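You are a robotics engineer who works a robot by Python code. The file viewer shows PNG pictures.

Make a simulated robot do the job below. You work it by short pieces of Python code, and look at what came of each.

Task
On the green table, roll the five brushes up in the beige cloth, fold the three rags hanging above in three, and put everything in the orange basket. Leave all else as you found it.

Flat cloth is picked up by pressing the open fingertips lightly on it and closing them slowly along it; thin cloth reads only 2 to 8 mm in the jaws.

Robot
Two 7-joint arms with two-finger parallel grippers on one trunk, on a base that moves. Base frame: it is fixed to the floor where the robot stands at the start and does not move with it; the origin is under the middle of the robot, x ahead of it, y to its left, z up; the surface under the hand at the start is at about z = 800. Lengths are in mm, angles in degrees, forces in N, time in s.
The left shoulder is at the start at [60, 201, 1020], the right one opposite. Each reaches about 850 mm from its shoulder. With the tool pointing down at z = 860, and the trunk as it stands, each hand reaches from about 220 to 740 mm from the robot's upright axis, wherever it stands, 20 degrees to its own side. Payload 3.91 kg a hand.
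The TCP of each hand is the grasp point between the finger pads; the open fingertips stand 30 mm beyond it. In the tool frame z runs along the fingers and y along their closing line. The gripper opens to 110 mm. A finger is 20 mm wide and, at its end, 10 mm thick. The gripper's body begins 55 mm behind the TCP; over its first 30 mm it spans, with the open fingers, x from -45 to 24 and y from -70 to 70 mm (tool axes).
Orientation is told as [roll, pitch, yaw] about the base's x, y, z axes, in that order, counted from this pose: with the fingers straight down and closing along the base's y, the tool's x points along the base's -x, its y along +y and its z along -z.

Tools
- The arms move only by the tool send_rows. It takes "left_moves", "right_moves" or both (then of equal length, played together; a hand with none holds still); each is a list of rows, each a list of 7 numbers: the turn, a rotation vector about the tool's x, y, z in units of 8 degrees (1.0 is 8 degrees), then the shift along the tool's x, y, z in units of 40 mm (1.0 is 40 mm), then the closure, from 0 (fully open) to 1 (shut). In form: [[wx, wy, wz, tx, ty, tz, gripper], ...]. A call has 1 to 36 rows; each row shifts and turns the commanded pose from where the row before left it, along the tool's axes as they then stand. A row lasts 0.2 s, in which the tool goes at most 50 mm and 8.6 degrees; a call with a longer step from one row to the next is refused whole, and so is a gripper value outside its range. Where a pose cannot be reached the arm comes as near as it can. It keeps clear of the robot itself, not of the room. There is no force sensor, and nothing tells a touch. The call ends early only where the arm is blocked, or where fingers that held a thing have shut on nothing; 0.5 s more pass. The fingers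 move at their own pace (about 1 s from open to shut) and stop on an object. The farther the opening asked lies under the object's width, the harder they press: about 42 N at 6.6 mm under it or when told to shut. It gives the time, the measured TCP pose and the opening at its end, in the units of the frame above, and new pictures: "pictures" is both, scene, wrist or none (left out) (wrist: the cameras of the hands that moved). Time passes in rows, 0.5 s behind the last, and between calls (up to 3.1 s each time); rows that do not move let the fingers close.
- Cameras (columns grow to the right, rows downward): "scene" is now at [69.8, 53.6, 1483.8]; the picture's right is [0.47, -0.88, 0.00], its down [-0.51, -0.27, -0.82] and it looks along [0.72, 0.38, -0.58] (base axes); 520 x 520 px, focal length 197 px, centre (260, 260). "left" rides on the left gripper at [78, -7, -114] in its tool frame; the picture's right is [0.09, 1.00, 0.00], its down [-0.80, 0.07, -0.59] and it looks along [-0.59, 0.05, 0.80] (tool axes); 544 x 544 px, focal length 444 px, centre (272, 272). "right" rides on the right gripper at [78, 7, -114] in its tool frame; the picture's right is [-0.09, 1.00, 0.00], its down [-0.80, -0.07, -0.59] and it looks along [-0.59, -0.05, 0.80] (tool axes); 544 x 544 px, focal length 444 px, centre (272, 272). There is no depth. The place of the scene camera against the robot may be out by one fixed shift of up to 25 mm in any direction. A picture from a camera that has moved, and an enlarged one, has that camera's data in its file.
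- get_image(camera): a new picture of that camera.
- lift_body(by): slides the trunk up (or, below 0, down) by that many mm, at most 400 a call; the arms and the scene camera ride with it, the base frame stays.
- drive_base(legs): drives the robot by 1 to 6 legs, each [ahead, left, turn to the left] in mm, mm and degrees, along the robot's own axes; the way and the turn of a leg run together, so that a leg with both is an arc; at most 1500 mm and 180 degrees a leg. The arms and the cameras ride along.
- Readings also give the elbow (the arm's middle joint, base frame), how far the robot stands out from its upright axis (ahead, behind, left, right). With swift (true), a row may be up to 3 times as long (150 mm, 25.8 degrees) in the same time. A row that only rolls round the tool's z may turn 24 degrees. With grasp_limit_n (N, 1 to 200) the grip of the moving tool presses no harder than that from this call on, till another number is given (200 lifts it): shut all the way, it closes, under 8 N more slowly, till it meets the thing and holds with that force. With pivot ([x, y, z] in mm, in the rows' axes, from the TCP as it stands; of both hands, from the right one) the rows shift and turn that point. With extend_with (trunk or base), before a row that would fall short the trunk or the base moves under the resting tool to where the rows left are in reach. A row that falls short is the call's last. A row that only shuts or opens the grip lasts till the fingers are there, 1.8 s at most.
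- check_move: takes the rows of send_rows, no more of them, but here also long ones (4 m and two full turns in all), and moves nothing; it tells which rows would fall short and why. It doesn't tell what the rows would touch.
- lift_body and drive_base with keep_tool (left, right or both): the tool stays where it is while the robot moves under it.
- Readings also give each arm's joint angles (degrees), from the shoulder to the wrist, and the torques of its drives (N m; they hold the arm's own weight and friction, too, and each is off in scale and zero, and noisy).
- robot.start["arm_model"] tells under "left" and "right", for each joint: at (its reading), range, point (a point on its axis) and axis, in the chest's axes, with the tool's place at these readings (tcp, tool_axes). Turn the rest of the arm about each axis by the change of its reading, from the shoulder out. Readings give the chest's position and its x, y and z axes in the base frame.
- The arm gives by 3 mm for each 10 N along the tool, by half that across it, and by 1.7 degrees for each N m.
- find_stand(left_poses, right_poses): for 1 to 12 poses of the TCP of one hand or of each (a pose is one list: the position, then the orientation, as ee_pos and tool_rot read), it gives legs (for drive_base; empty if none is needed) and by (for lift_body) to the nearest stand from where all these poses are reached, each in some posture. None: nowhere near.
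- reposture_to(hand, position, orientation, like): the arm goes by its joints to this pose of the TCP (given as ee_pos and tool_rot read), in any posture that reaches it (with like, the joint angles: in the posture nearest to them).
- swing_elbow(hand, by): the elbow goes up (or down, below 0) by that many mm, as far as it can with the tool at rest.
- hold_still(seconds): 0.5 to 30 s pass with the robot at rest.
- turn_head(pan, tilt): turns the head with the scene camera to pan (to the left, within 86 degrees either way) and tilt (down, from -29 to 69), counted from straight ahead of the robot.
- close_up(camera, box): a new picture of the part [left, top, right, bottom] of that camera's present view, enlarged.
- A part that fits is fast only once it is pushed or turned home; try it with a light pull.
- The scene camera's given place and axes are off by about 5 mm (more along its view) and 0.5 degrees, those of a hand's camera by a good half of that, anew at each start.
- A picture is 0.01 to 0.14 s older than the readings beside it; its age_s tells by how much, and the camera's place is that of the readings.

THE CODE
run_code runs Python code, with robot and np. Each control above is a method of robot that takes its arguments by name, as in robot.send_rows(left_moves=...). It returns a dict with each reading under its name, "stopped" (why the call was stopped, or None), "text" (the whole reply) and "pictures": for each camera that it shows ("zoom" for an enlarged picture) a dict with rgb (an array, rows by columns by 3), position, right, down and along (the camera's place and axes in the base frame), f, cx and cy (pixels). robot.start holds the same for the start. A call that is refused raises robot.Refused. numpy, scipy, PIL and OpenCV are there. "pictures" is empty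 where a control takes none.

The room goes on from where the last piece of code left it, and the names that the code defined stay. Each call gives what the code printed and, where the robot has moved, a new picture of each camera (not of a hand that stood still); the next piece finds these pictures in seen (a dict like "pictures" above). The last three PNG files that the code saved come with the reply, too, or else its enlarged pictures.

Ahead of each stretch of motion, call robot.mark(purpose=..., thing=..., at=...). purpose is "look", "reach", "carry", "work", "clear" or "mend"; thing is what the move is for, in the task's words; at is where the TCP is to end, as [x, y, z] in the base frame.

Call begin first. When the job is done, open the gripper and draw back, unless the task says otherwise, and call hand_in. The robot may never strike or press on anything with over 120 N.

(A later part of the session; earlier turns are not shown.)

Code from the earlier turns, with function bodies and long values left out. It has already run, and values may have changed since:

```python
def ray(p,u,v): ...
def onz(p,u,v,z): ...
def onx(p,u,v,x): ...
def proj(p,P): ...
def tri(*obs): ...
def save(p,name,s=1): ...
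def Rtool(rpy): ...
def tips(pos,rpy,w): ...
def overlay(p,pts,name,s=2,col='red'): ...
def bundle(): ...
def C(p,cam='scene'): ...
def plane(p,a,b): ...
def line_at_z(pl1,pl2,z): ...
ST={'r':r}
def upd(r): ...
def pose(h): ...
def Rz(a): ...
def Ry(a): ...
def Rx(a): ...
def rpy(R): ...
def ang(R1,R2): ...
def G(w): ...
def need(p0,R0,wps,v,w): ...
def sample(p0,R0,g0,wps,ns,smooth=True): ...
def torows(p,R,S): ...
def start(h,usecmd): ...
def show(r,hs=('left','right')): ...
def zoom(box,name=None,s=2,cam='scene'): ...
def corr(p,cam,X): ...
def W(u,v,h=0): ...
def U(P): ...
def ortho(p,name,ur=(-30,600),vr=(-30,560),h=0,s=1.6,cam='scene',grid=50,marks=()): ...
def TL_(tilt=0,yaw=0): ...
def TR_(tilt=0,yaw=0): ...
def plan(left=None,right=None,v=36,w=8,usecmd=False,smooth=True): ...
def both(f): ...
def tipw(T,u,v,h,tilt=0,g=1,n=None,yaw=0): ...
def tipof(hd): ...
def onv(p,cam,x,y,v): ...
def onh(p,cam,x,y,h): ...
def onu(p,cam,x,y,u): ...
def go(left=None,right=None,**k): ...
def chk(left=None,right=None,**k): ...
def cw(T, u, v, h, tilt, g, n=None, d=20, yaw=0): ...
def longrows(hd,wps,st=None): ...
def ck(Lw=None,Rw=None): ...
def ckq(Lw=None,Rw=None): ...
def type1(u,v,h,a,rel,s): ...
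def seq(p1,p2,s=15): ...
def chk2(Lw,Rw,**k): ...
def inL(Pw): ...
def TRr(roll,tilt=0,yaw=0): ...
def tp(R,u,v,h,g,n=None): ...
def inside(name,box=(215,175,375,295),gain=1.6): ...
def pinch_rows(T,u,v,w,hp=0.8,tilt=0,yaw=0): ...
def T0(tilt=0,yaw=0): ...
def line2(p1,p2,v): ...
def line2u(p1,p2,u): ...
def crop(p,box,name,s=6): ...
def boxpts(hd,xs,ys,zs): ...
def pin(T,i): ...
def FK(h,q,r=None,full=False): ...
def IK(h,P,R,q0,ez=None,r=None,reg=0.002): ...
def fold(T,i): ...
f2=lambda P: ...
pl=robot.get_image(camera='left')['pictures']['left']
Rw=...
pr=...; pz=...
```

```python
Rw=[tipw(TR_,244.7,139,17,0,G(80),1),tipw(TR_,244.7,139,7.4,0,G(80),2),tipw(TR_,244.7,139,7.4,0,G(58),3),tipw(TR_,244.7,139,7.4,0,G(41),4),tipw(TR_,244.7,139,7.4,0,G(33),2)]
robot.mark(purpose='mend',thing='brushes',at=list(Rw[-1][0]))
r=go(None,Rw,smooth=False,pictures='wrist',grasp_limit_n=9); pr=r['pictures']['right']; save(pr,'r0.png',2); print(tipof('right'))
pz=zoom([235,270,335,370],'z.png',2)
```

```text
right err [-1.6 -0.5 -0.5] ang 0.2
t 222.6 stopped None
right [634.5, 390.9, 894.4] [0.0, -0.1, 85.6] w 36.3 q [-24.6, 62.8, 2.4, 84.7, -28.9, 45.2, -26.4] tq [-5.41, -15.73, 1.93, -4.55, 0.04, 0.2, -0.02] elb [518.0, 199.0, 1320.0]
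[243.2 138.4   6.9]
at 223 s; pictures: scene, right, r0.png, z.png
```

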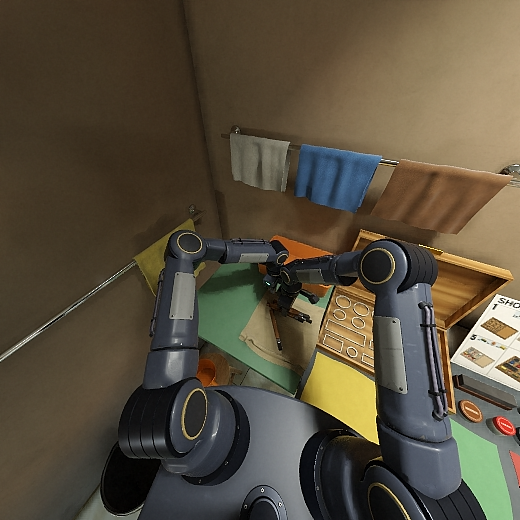

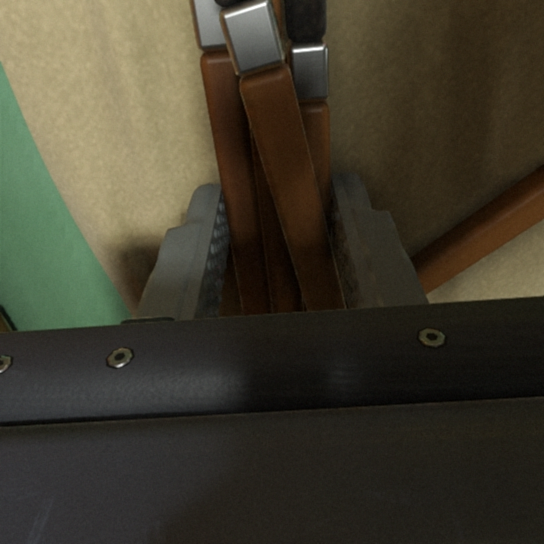

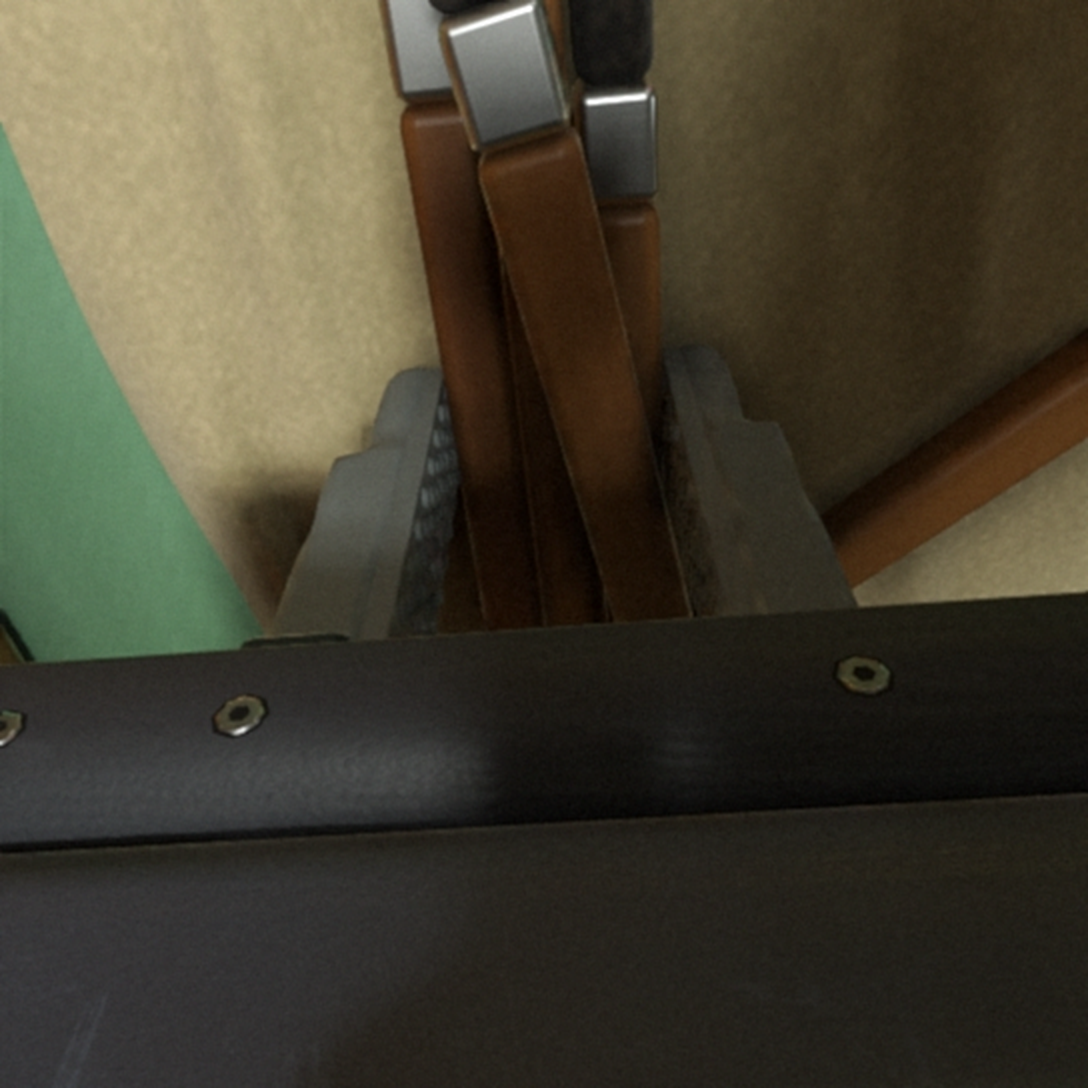

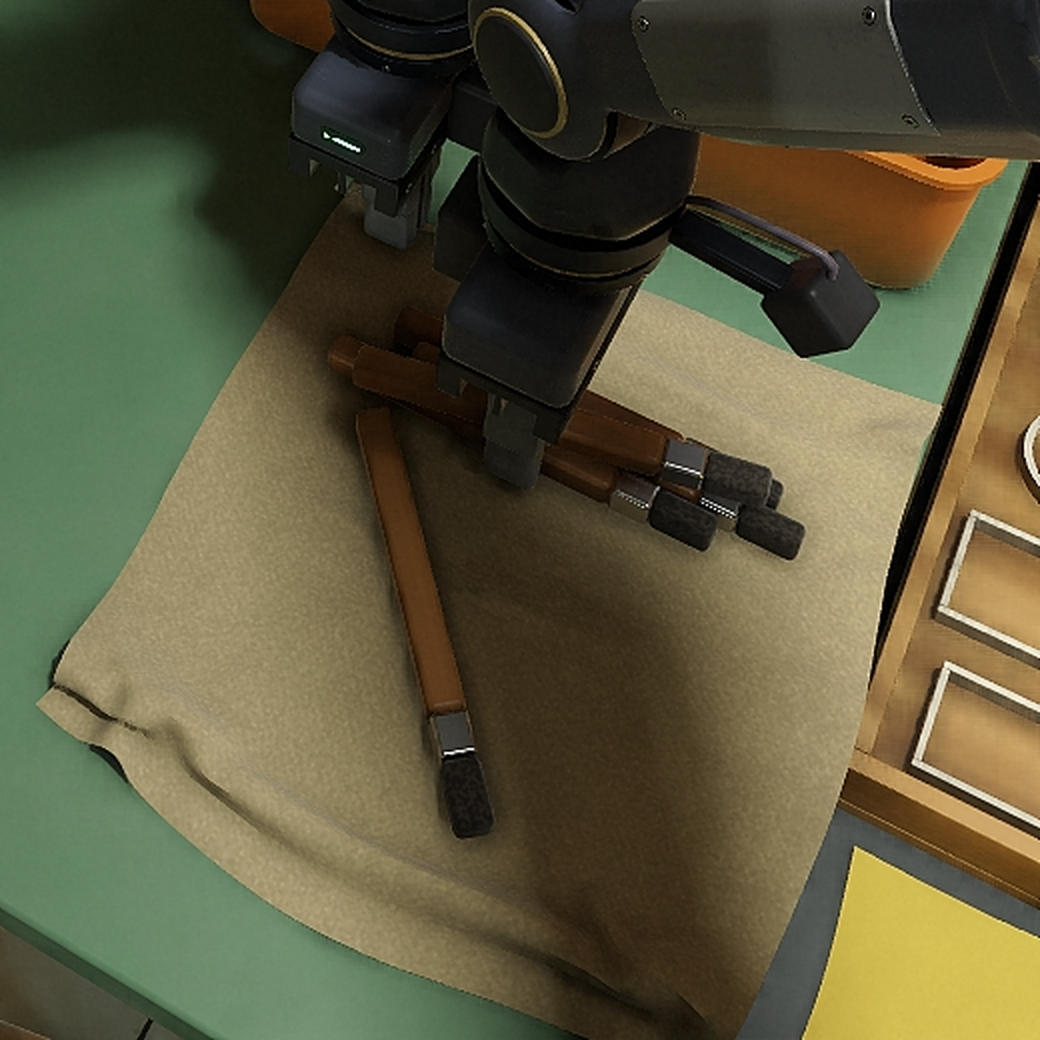

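```python
Rw=[tipw(TR_,225.5,139,8.2,0,G(33),4),tipw(TR_,225.5,139,7.2,0,G(33),1),tipw(TR_,225.5,139,7.2,0,G(44),1),tipw(TR_,225.5,139,22,0,G(44),2),tipw(TR_,222,138,42,0,G(44),2,-4),tipw(TR_,170,135,42,0,G(40),4,-36),tipw(TR_,144,135,28,0,G(36),2,-50)]
if chk2(None,Rw):
    robot.mark(purpose='mend',thing='brushes',at=list(Rw[-1][0]))
    r=go(None,Rw,smooth=False,pictures='wrist'); pr=r['pictures']['right']; save(pr,'r0.png',2); print(tipof('right'))
    pz=zoom([235,270,335,370],'z.png',2)
```

```text
16 every row is in reach
right err [-2.  -0.9 -1.3] ang 0.3
t 226.6 stopped None
right [533.4, 394.6, 914.2] [0.0, -0.3, 35.4] w 35.2 q [-43.5, 56.0, -9.6, 102.2, -14.1, 34.9, 24.8] tq [-4.26, -14.19, 0.68, -4.44, 0.04, 0.11, -0.04] elb [440.0, 237.0, 1375.0]
[142.2 134.   26.7]
at 227 s; pictures: scene, right, r0.png, z.png
```

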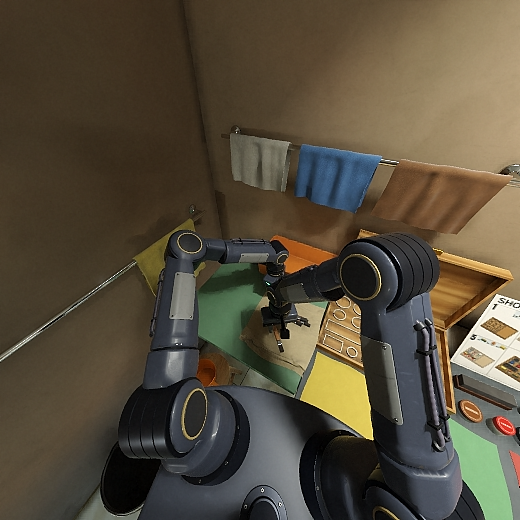

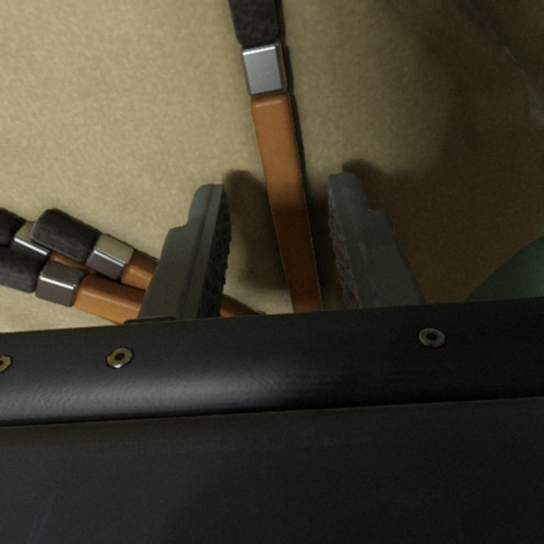

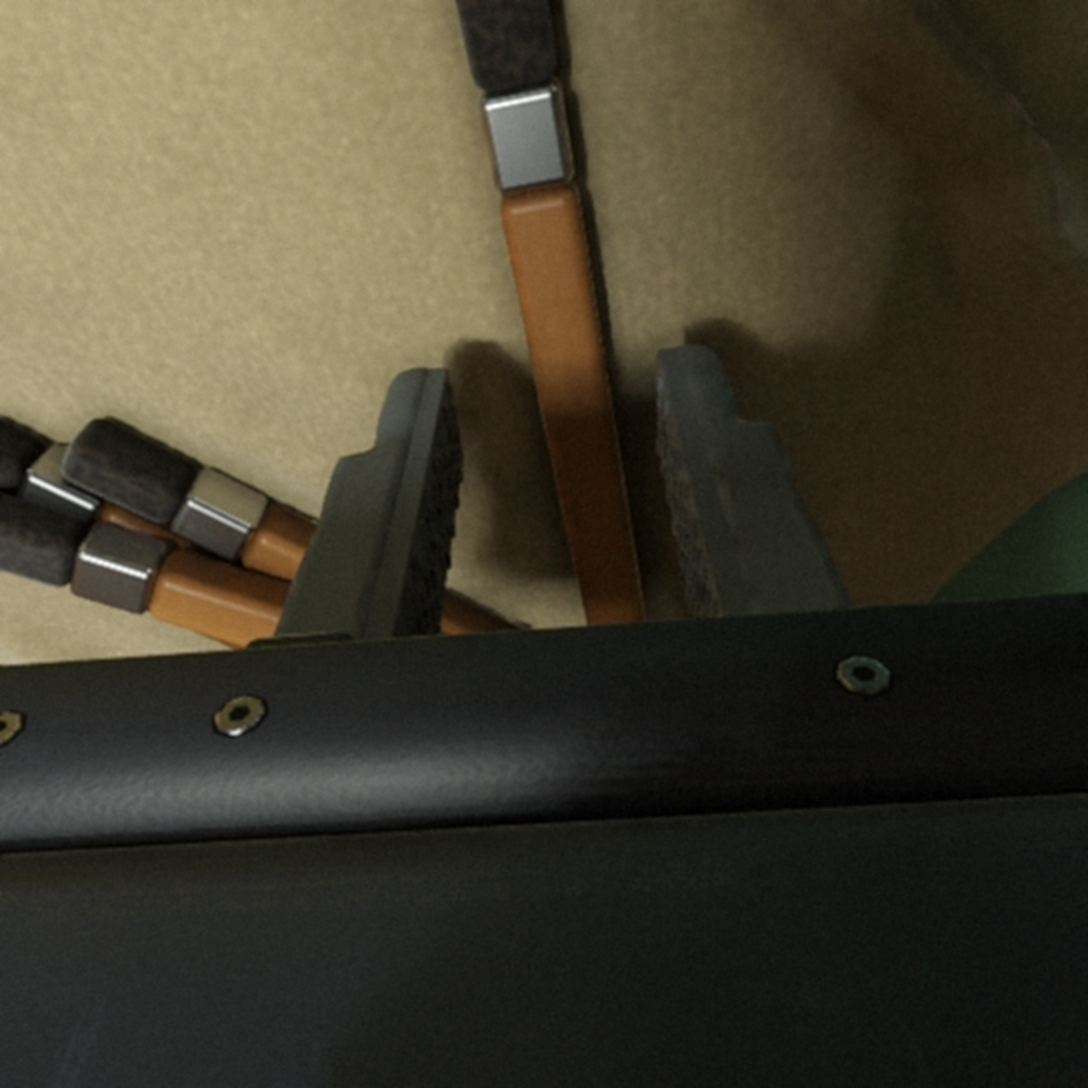

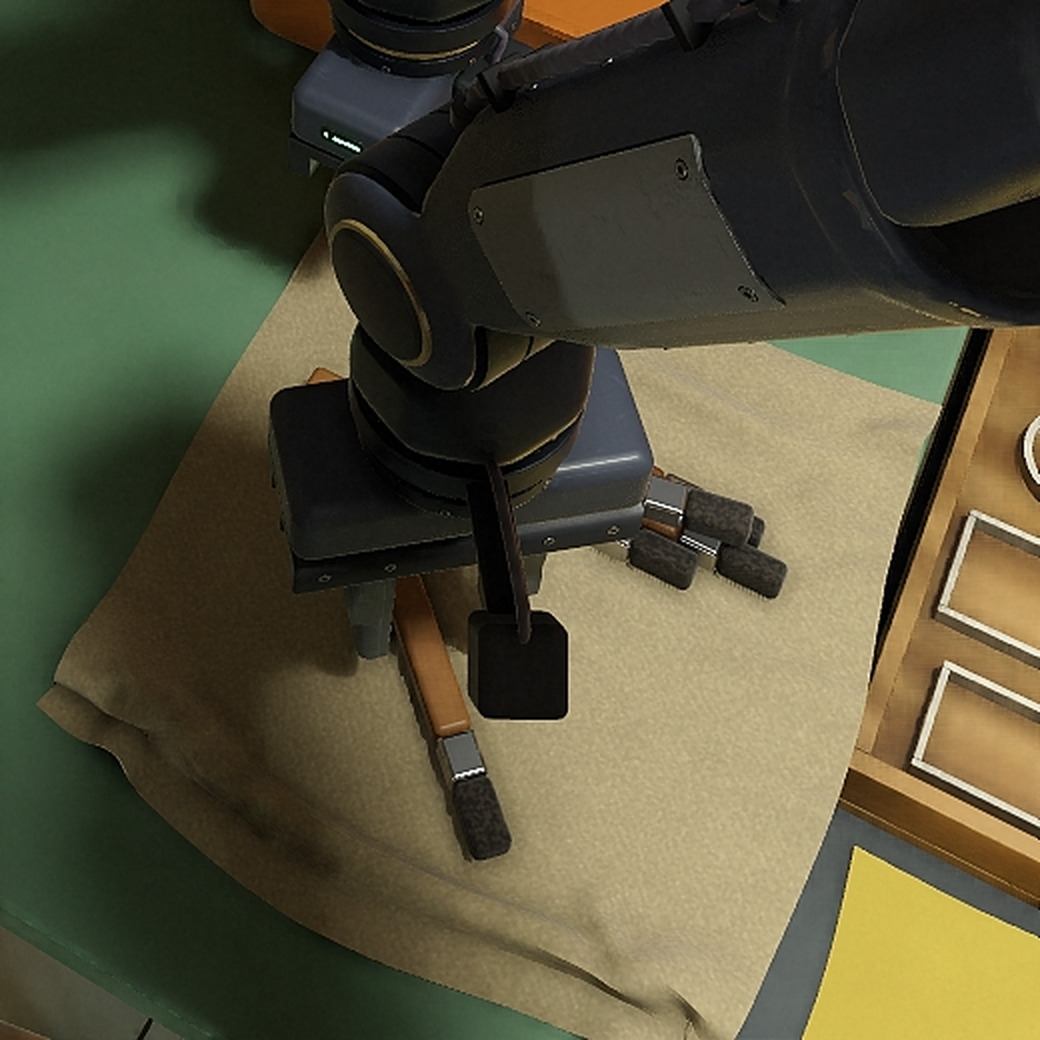

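```python
a=onh(pr,'right',540/2,200/2,14); b=onh(pr,'right',613/2,620/2,14); d=(b-a)[:2]; d/=np.linalg.norm(d)
print(a,b,np.degrees(np.arctan2(d[0],d[1])))
c=a[:2]+d*(79-40); print('centre',c)
yw=-np.degrees(np.arctan2(d[0],d[1]))
cu,cv=c[0]+1.5,c[1]+0.8
Rw=[tipw(TR_,cu,cv,7.4,0,G(28),3,yw),tipw(TR_,cu,cv,7.4,0,G(16),2,yw),tipw(TR_,cu,cv,7.4,0,G(8),1,yw)]
robot.mark(purpose='mend',thing='brushes',at=list(Rw[-1][0]))
r=go(None,Rw,smooth=False,grasp_limit_n=12); print(tipof('right'))
if 11<r['right_width']<16:
    Rw=[tipw(TR_,cu-2,cv-2,22,0,G(8),2,yw),tipw(TR_,cu+8,cv-2,44,0,G(8),2,yw+6),tipw(TR_,215,128,47,0,G(8),4,-4),tipw(TR_,237,126,40,0,G(8),2,6)]
    robot.mark(purpose='mend',thing='brushes',at=list(Rw[-1][0]))
    r=go(None,Rw,pictures='wrist'); pr=r['pictures']['right']; save(pr,'r0.png',2); print(tipof('right'))
    pz=zoom([235,270,335,370],'z.png',2)
```

```text
[116.9 113.1  14. ] [185.  180.4  14. ] 45.31876588018391
centre [144.7 140.6]
right err [-2.  -1.  -1.2] ang 0.3
t 229.6 stopped None
right [536.0, 400.7, 893.7] [0.1, -0.3, 40.1] w 14.0 q [-42.1, 59.5, -8.5, 100.5, -15.7, 33.2, 21.6] tq [-4.7, -15.13, 0.81, -3.95, 0.02, -0.05, 0.02] elb [451.0, 247.0, 1360.0]
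[144.3 140.4   6.2]
right err [-1.7 -0.3 -1.6] ang 0.5
t 232.3 stopped None
right [625.6, 378.8, 925.9] [-0.1, -0.4, 91.6] w 14.0 q [-23.7, 57.1, 4.6, 88.9, -30.1, 47.1, -31.4] tq [-5.66, -16.71, 2.06, -4.69, -0.03, -0.09, 0.0] elb [509.0, 177.0, 1343.0]
[235.3 125.8  38.4]
at 232 s; pictures: scene, right, r0.png, z.png
```

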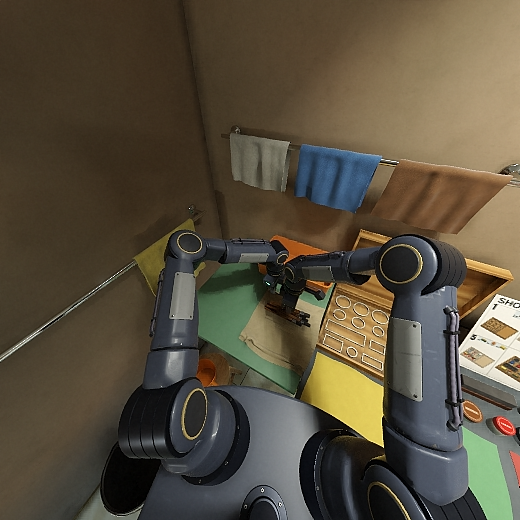

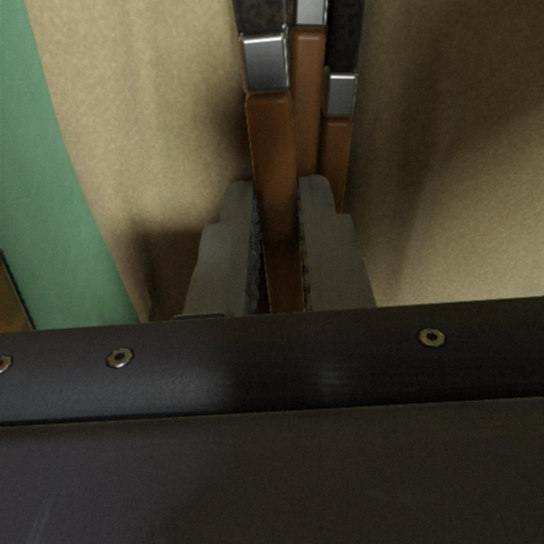

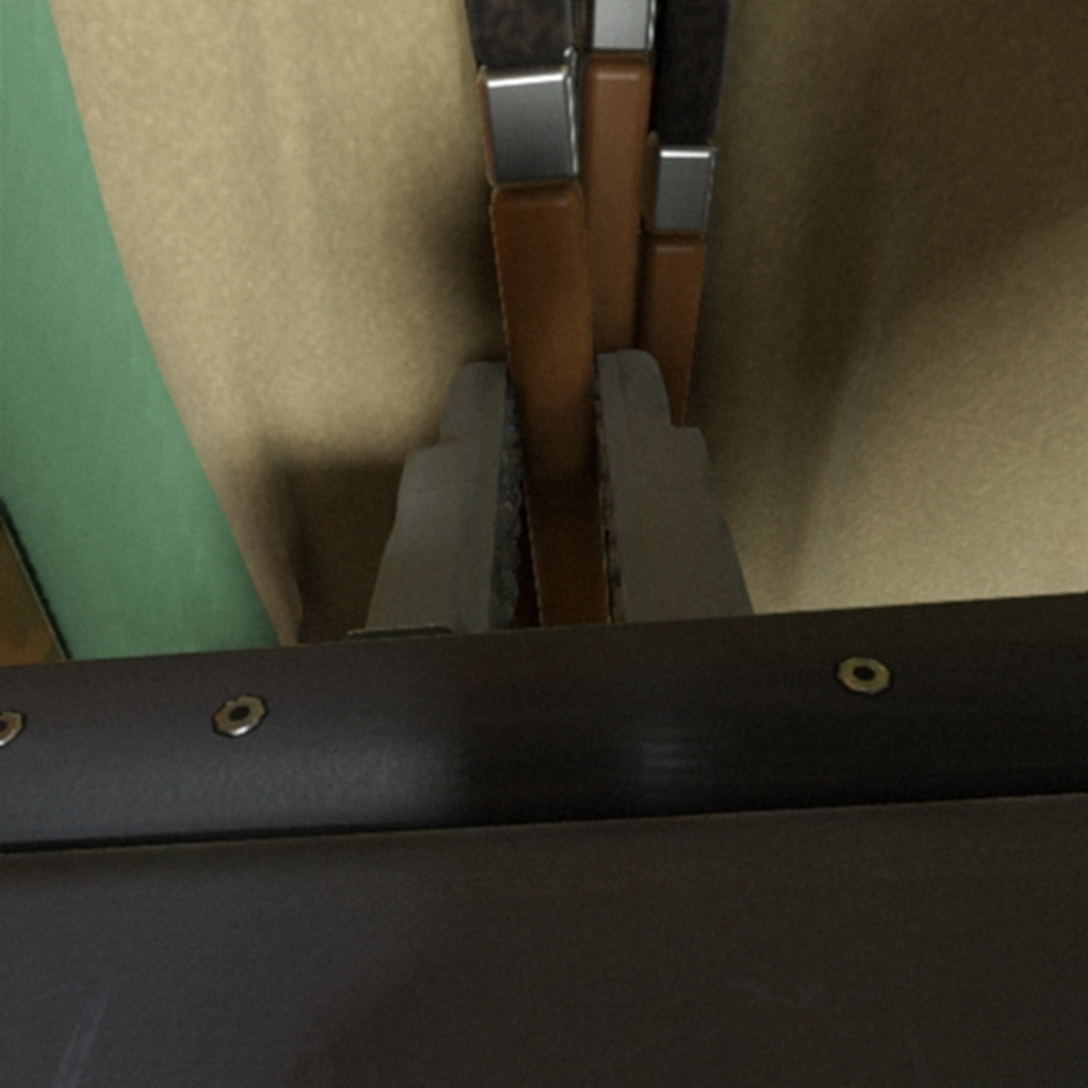

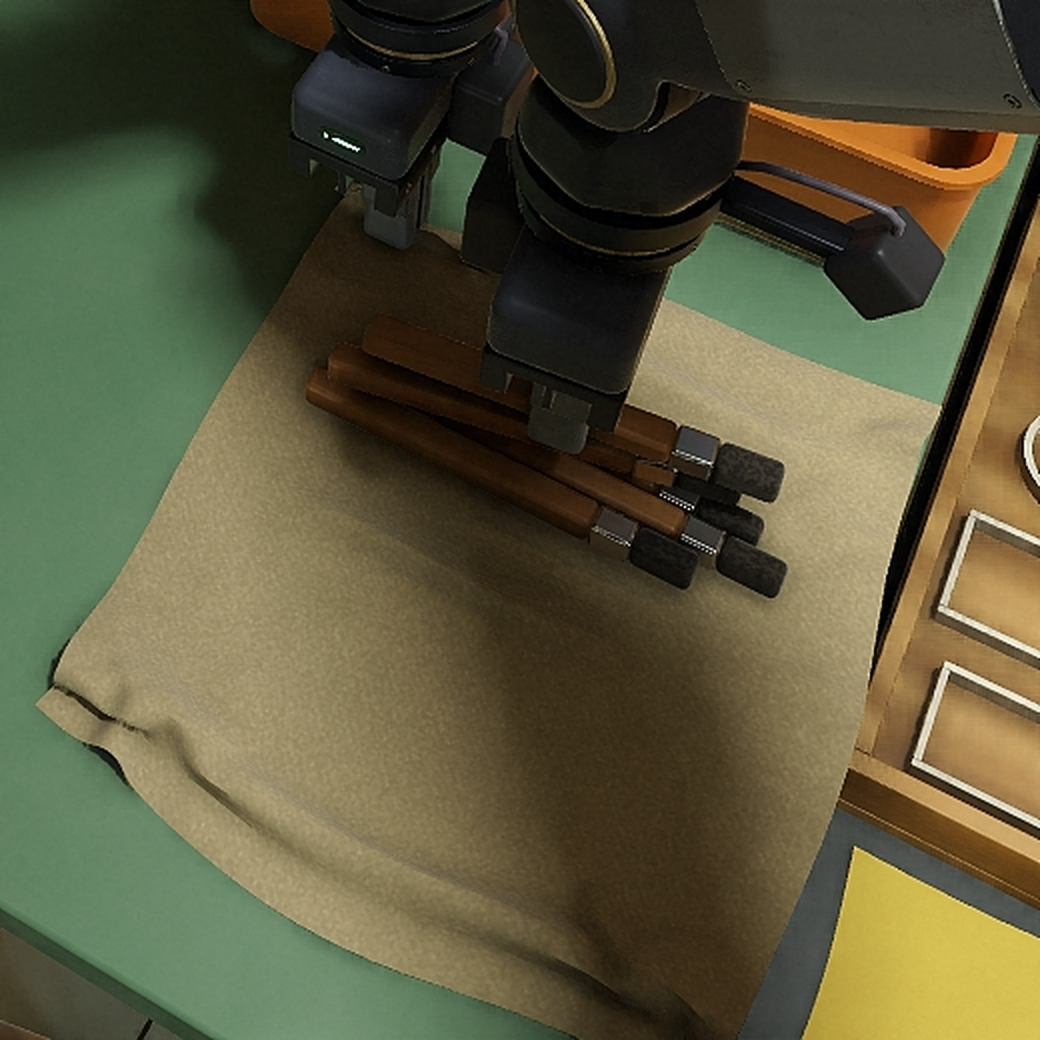

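```python
pz=zoom([262,292,316,346],'z.png',2)
ortho(pz,'o.png',(180,280),(20,240),h=28.5,s=5,grid=20)
ortho(pz,'o2.png',(180,280),(20,240),h=16.5,s=5,grid=20)
for nm,x,y,h in [('2 fer far',585,58,16),('2 fer near',648,58,16),('4 far',648,235,16),('4 near',705,235,16),('4 near',686,425,16)]:
    print(nm,f2(onh(pr,'right',x/2,y/2,h)))
```

```text
2 fer far (231.4, 73.2)
2 fer near (221.1, 73.1)
4 far (218.7, 101.8)
4 near (208.2, 101.7)
4 near (207.3, 141.3)
at 232 s; pictures: z.png, o.png, o2.png
```

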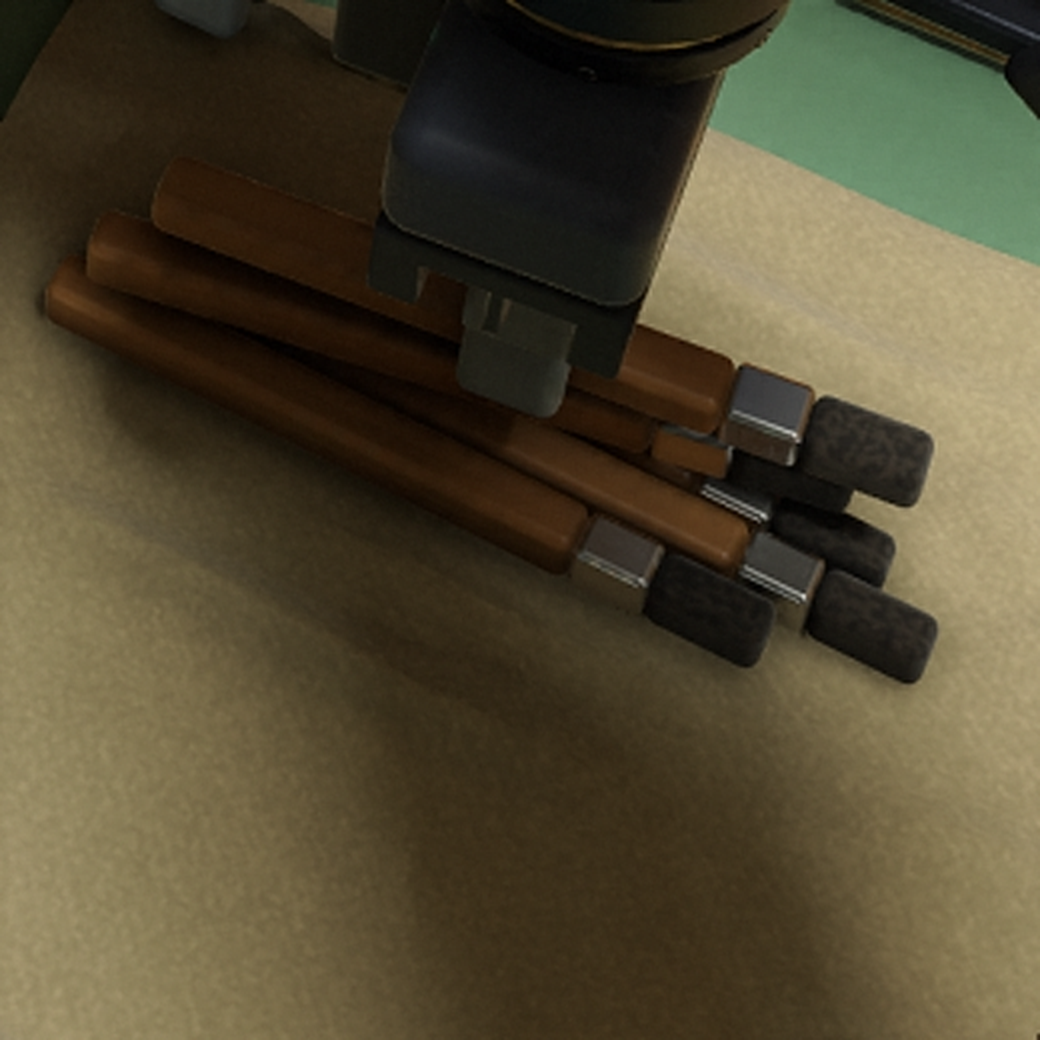

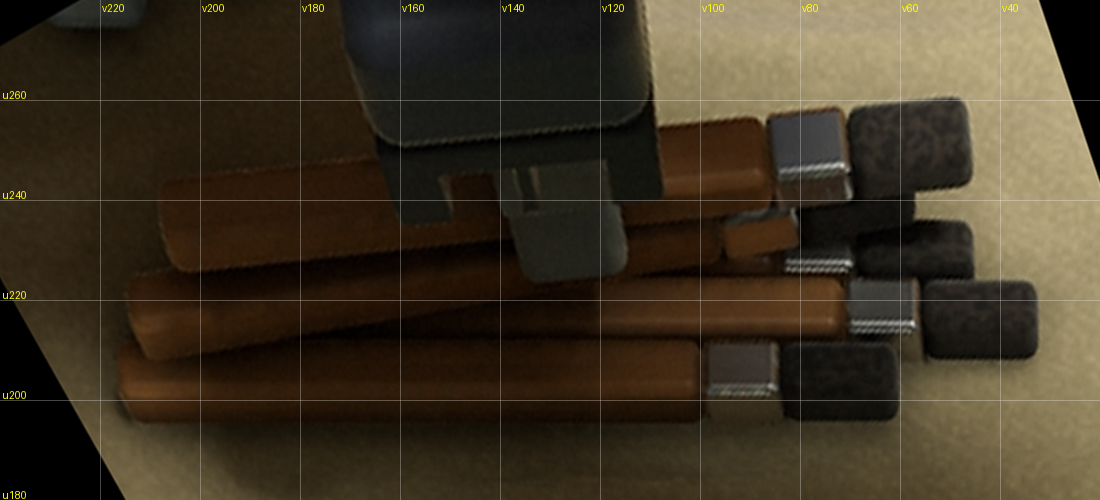

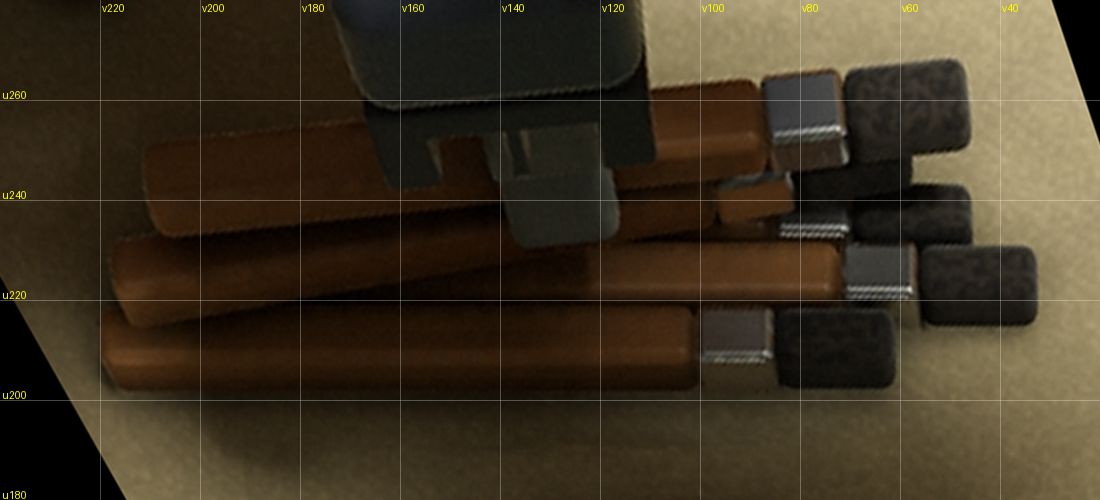

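```python
Rw=[tipw(TR_,212,128,37,0,G(8),2,7),tipw(TR_,210.7,128,24,0,G(8),2,7),tipw(TR_,214.7,128,22,0,G(8),2,7),tipw(TR_,214.7,128,21.8,0,G(8),1,7),tipw(TR_,214.7,128,21.8,0,G(18),1,7),tipw(TR_,214.7,128,35,0,G(18),2,7),tipw(TR_,225,130,35,0,G(52),2,5)]
robot.mark(purpose='mend',thing='brushes',at=list(Rw[3][0]))
r=go(None,Rw,smooth=False,pictures='wrist'); pr=r['pictures']['right']; save(pr,'r0.png',2); print(tipof('right'))
pz=zoom([262,292,316,346],'z.png',2)
```

```text
right err [-1.3 -0.5 -0.7] ang 0.4
t 235.2 stopped None
right [614.4, 383.5, 921.8] [0.0, -0.3, 90.6] w 52.0 q [-25.1, 57.4, 4.2, 90.2, -29.9, 45.9, -28.9] tq [-5.13, -15.54, 2.27, -4.59, 0.07, 0.06, -0.01] elb [506.0, 183.0, 1344.0]
[223.7 129.5  34.3]
at 235 s; pictures: scene, right, r0.png, z.png
```

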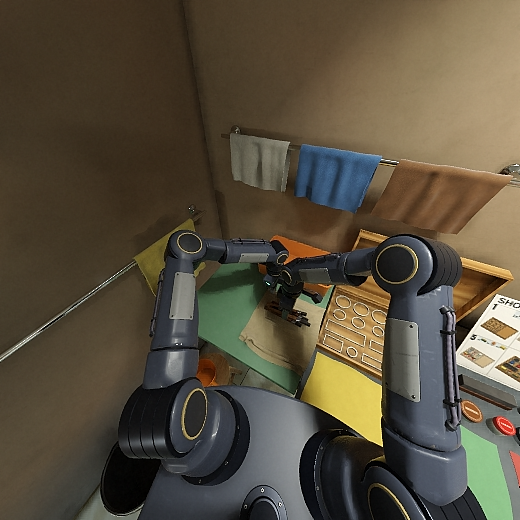

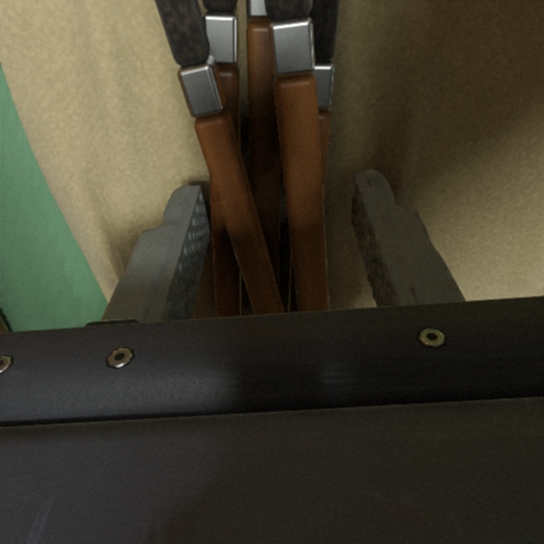

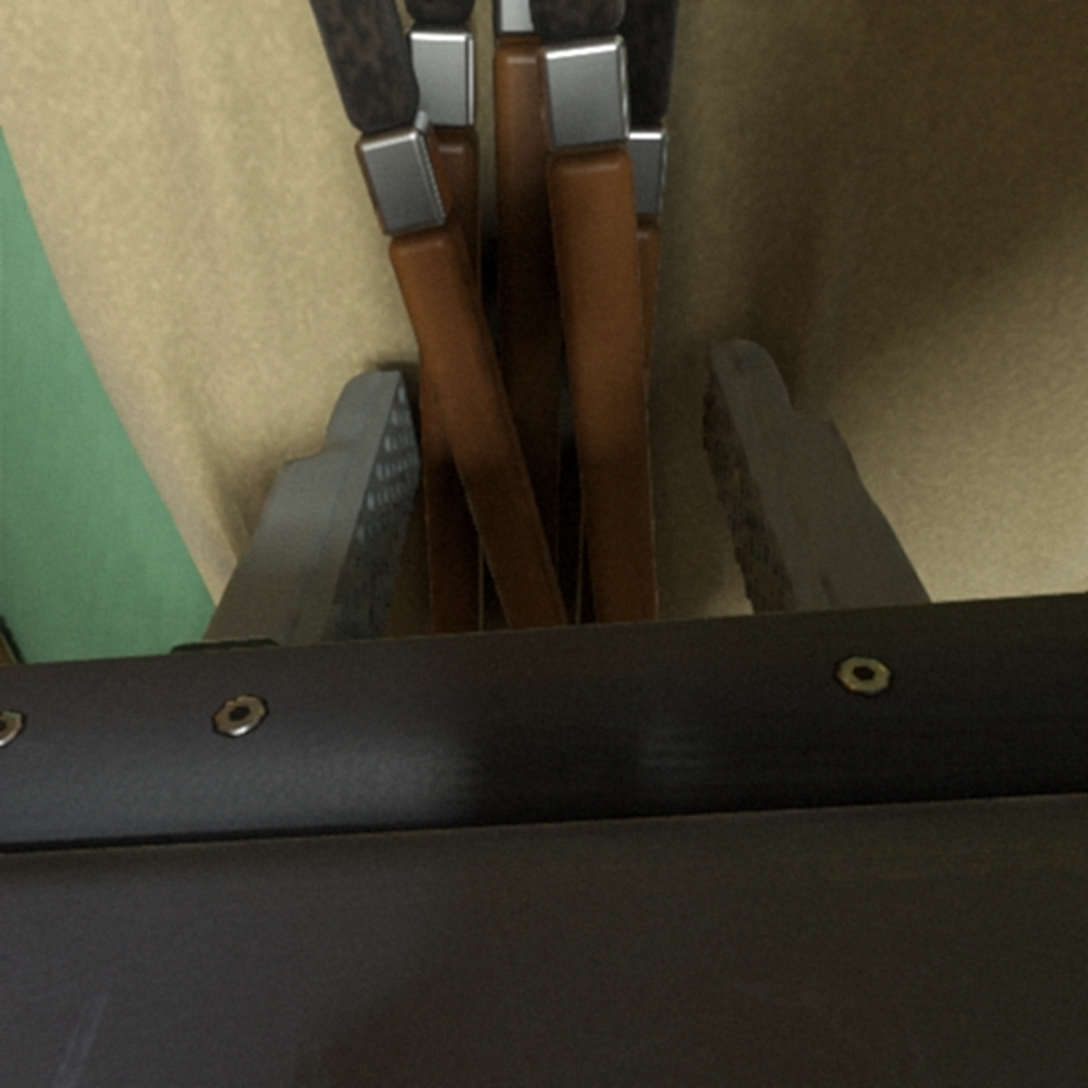

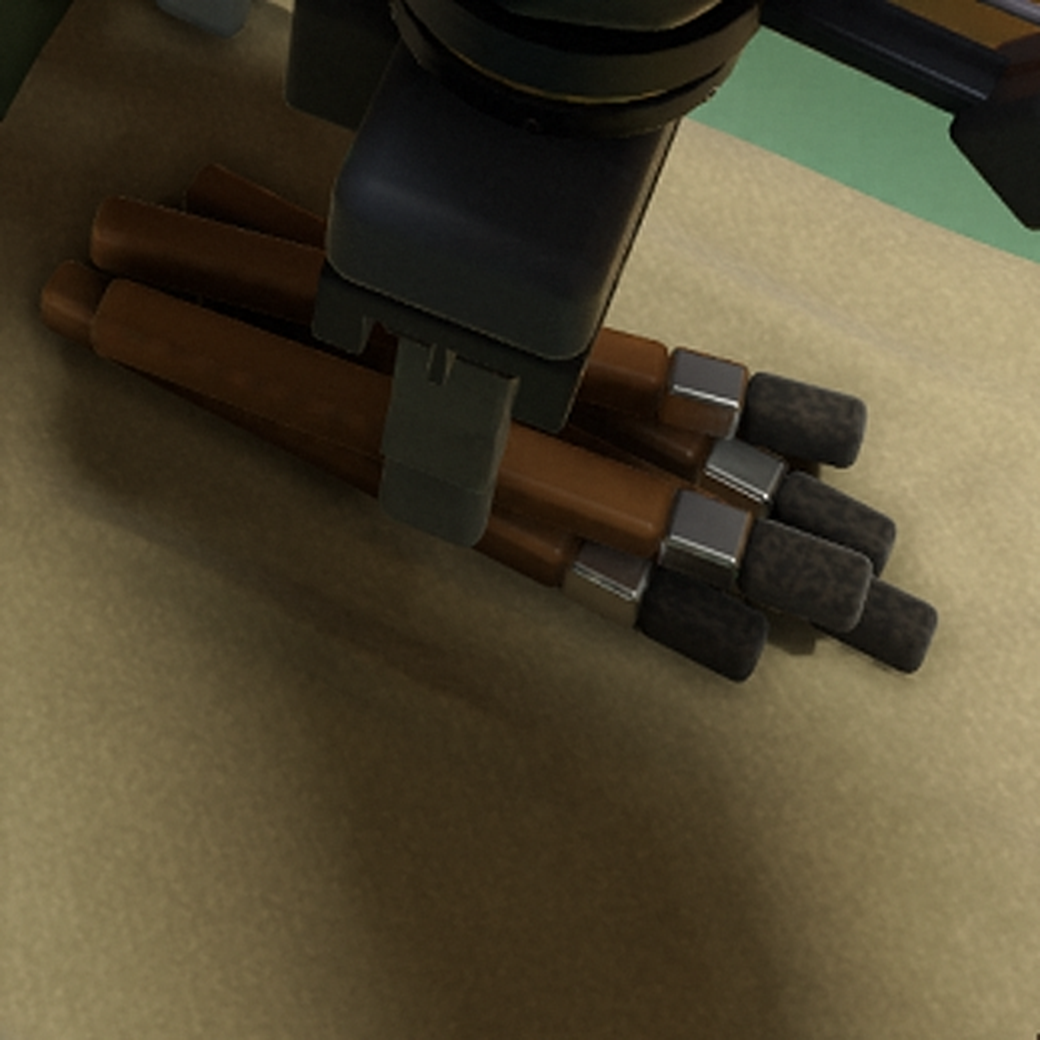

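```python
for nm,x,y,h in [('1 far',421,400,15),('1 far',428,560,15),('3 far',392,255,29),('3 far',425,370,29),('4 near',658,240,15),('4 near',650,350,15),('5 near',642,350,28),('5 near',655,560,28)]:
    print(nm,f2(onh(pr,'right',x/2,y/2,h)))
uc=227.6
Rw=[tipw(TR_,uc,130,30,0,G(58),2,1),tipw(TR_,uc,130,7.4,0,G(58),3,0),tipw(TR_,uc,130,7.4,0,G(43),3,0),tipw(TR_,uc,130,7.4,0,G(33),3,0),tipw(TR_,uc,130,7.4,0,G(33),1,0)]
robot.mark(purpose='mend',thing='brushes',at=list(Rw[-1][0]))
r=go(None,Rw,smooth=False,pictures='wrist',grasp_limit_n=9); pr=r['pictures']['right']; save(pr,'r0.png',2); print(tipof('right'))
pz=zoom([262,292,316,346],'z.png',2)
```

```text
1 far (250.6, 137.6)
1 far (252.5, 178.5)
3 far (251.1, 103.4)
3 far (247.3, 124.3)
4 near (205.2, 105.6)
4 near (205.1, 126.9)
5 near (208.2, 121.0)
5 near (202.4, 168.6)
right err [-1.5 -0.5 -1. ] ang 0.2
t 239.1 stopped None
right [616.8, 383.3, 893.9] [0.1, -0.2, 85.4] w 36.1 q [-25.4, 61.0, 2.0, 89.5, -29.5, 42.6, -24.2] tq [-5.32, -16.9, 2.22, -4.51, 0.01, 0.0, -0.03] elb [513.0, 196.0, 1329.0]
[226.1 129.5   6.4]
at 239 s; pictures: scene, right, r0.png, z.png
```

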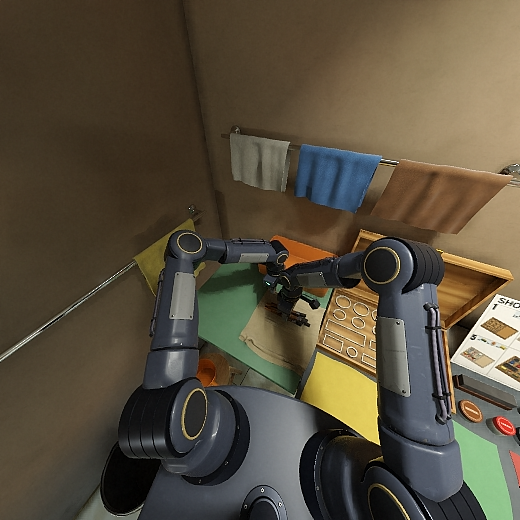

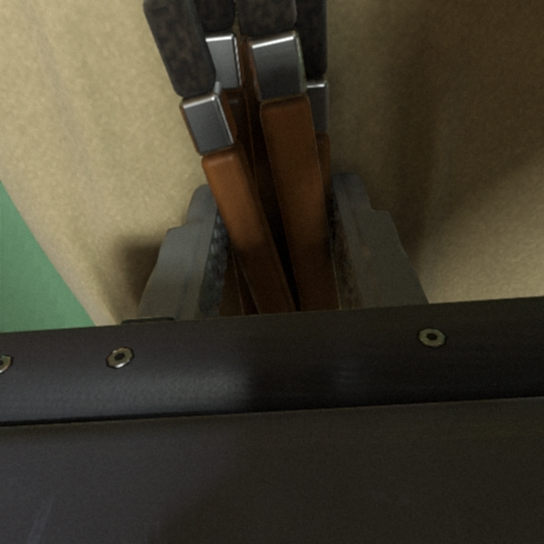

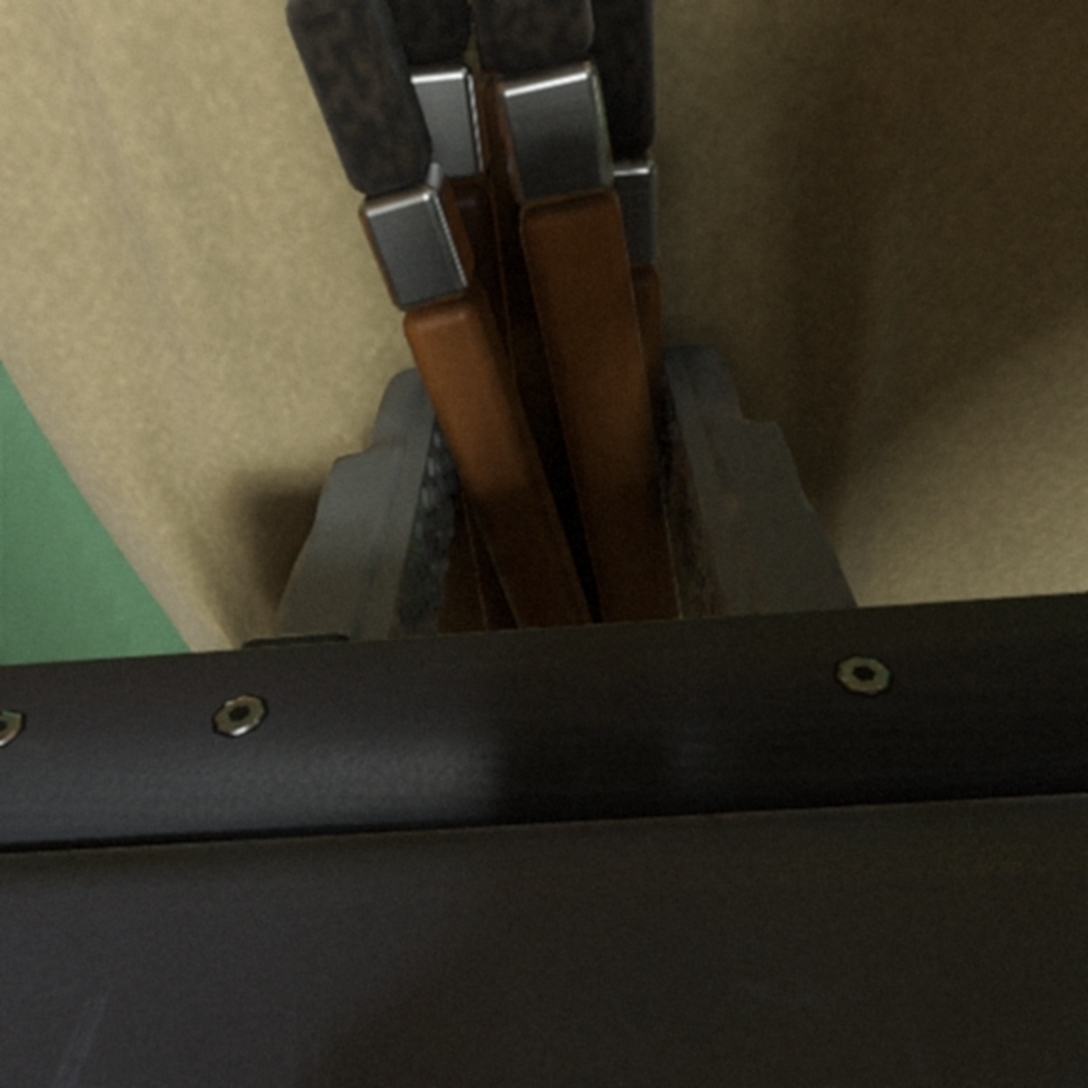

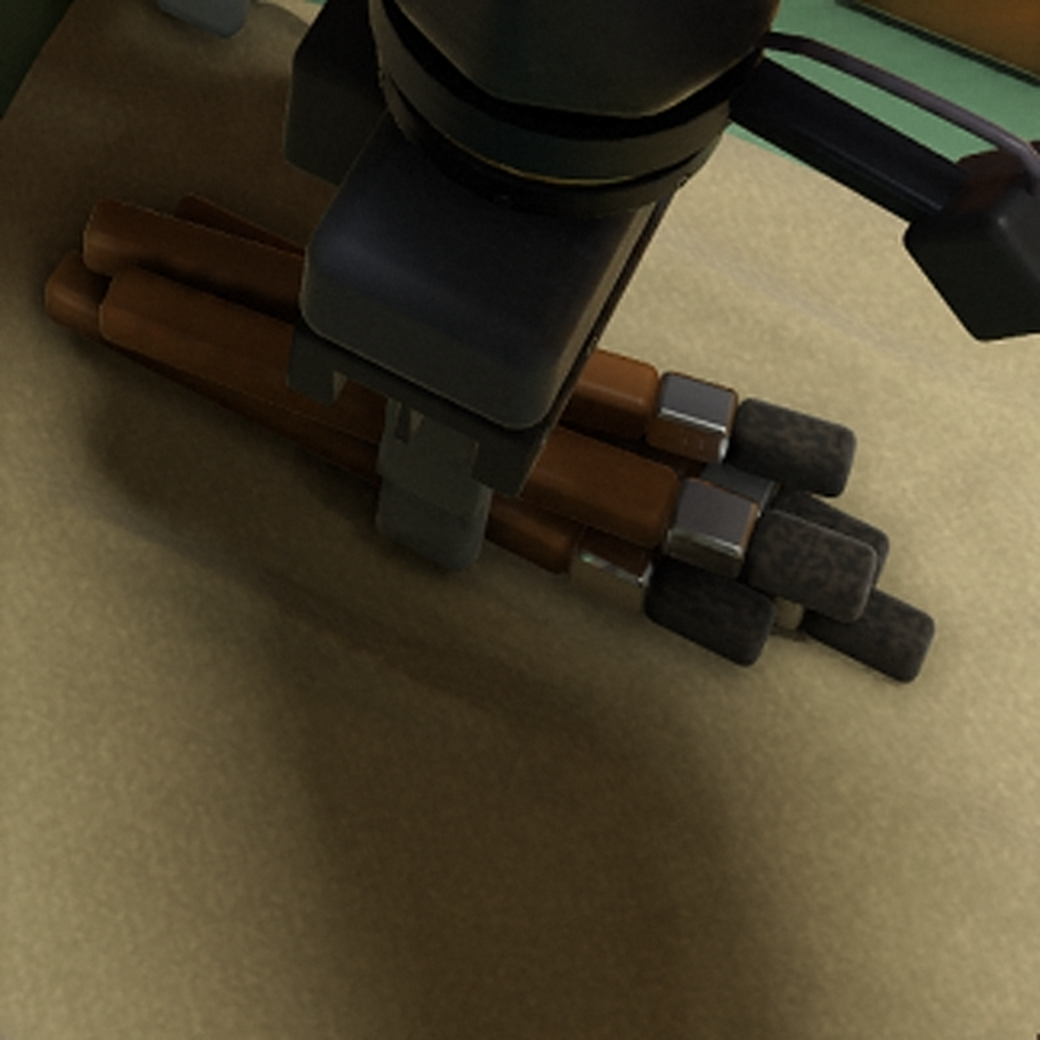

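```python
Rw=[tipw(TR_,uc,130,7.4,0,G(41),1),tipw(TR_,uc,130,21.5,0,G(41),2),tipw(TR_,uc,130,21.5,0,G(30),3),tipw(TR_,uc,130,21.5,0,G(22),3),tipw(TR_,uc,130,21.5,0,G(22),1)]
robot.mark(purpose='mend',thing='brushes',at=list(Rw[-1][0]))
r=go(None,Rw,smooth=False,pictures='wrist',grasp_limit_n=9); pr=r['pictures']['right']; save(pr,'r0.png',1.5); print(tipof('right'))
print([f2(onh(pz,'scene',x/2,y/2,2)) for x,y in [(735,135),(1038,262)]])
pz=zoom([290,290,335,335],'z.png',2)
```

```text
right err [-1.7 -0.2 -1. ] ang 0.1
t 247.1 stopped None
right [616.6, 383.6, 908.0] [0.0, -0.1, 85.4] w 26.2 q [-25.7, 59.2, 2.5, 89.6, -29.1, 44.3, -24.5] tq [-5.23, -16.31, 2.22, -4.69, 0.0, 0.04, -0.05] elb [508.0, 191.0, 1337.0]
[225.9 129.7  20.5]
[(325.5, 111.3), (327.9, 43.1)]
at 247 s; pictures: scene, right, r0.png, z.png
```

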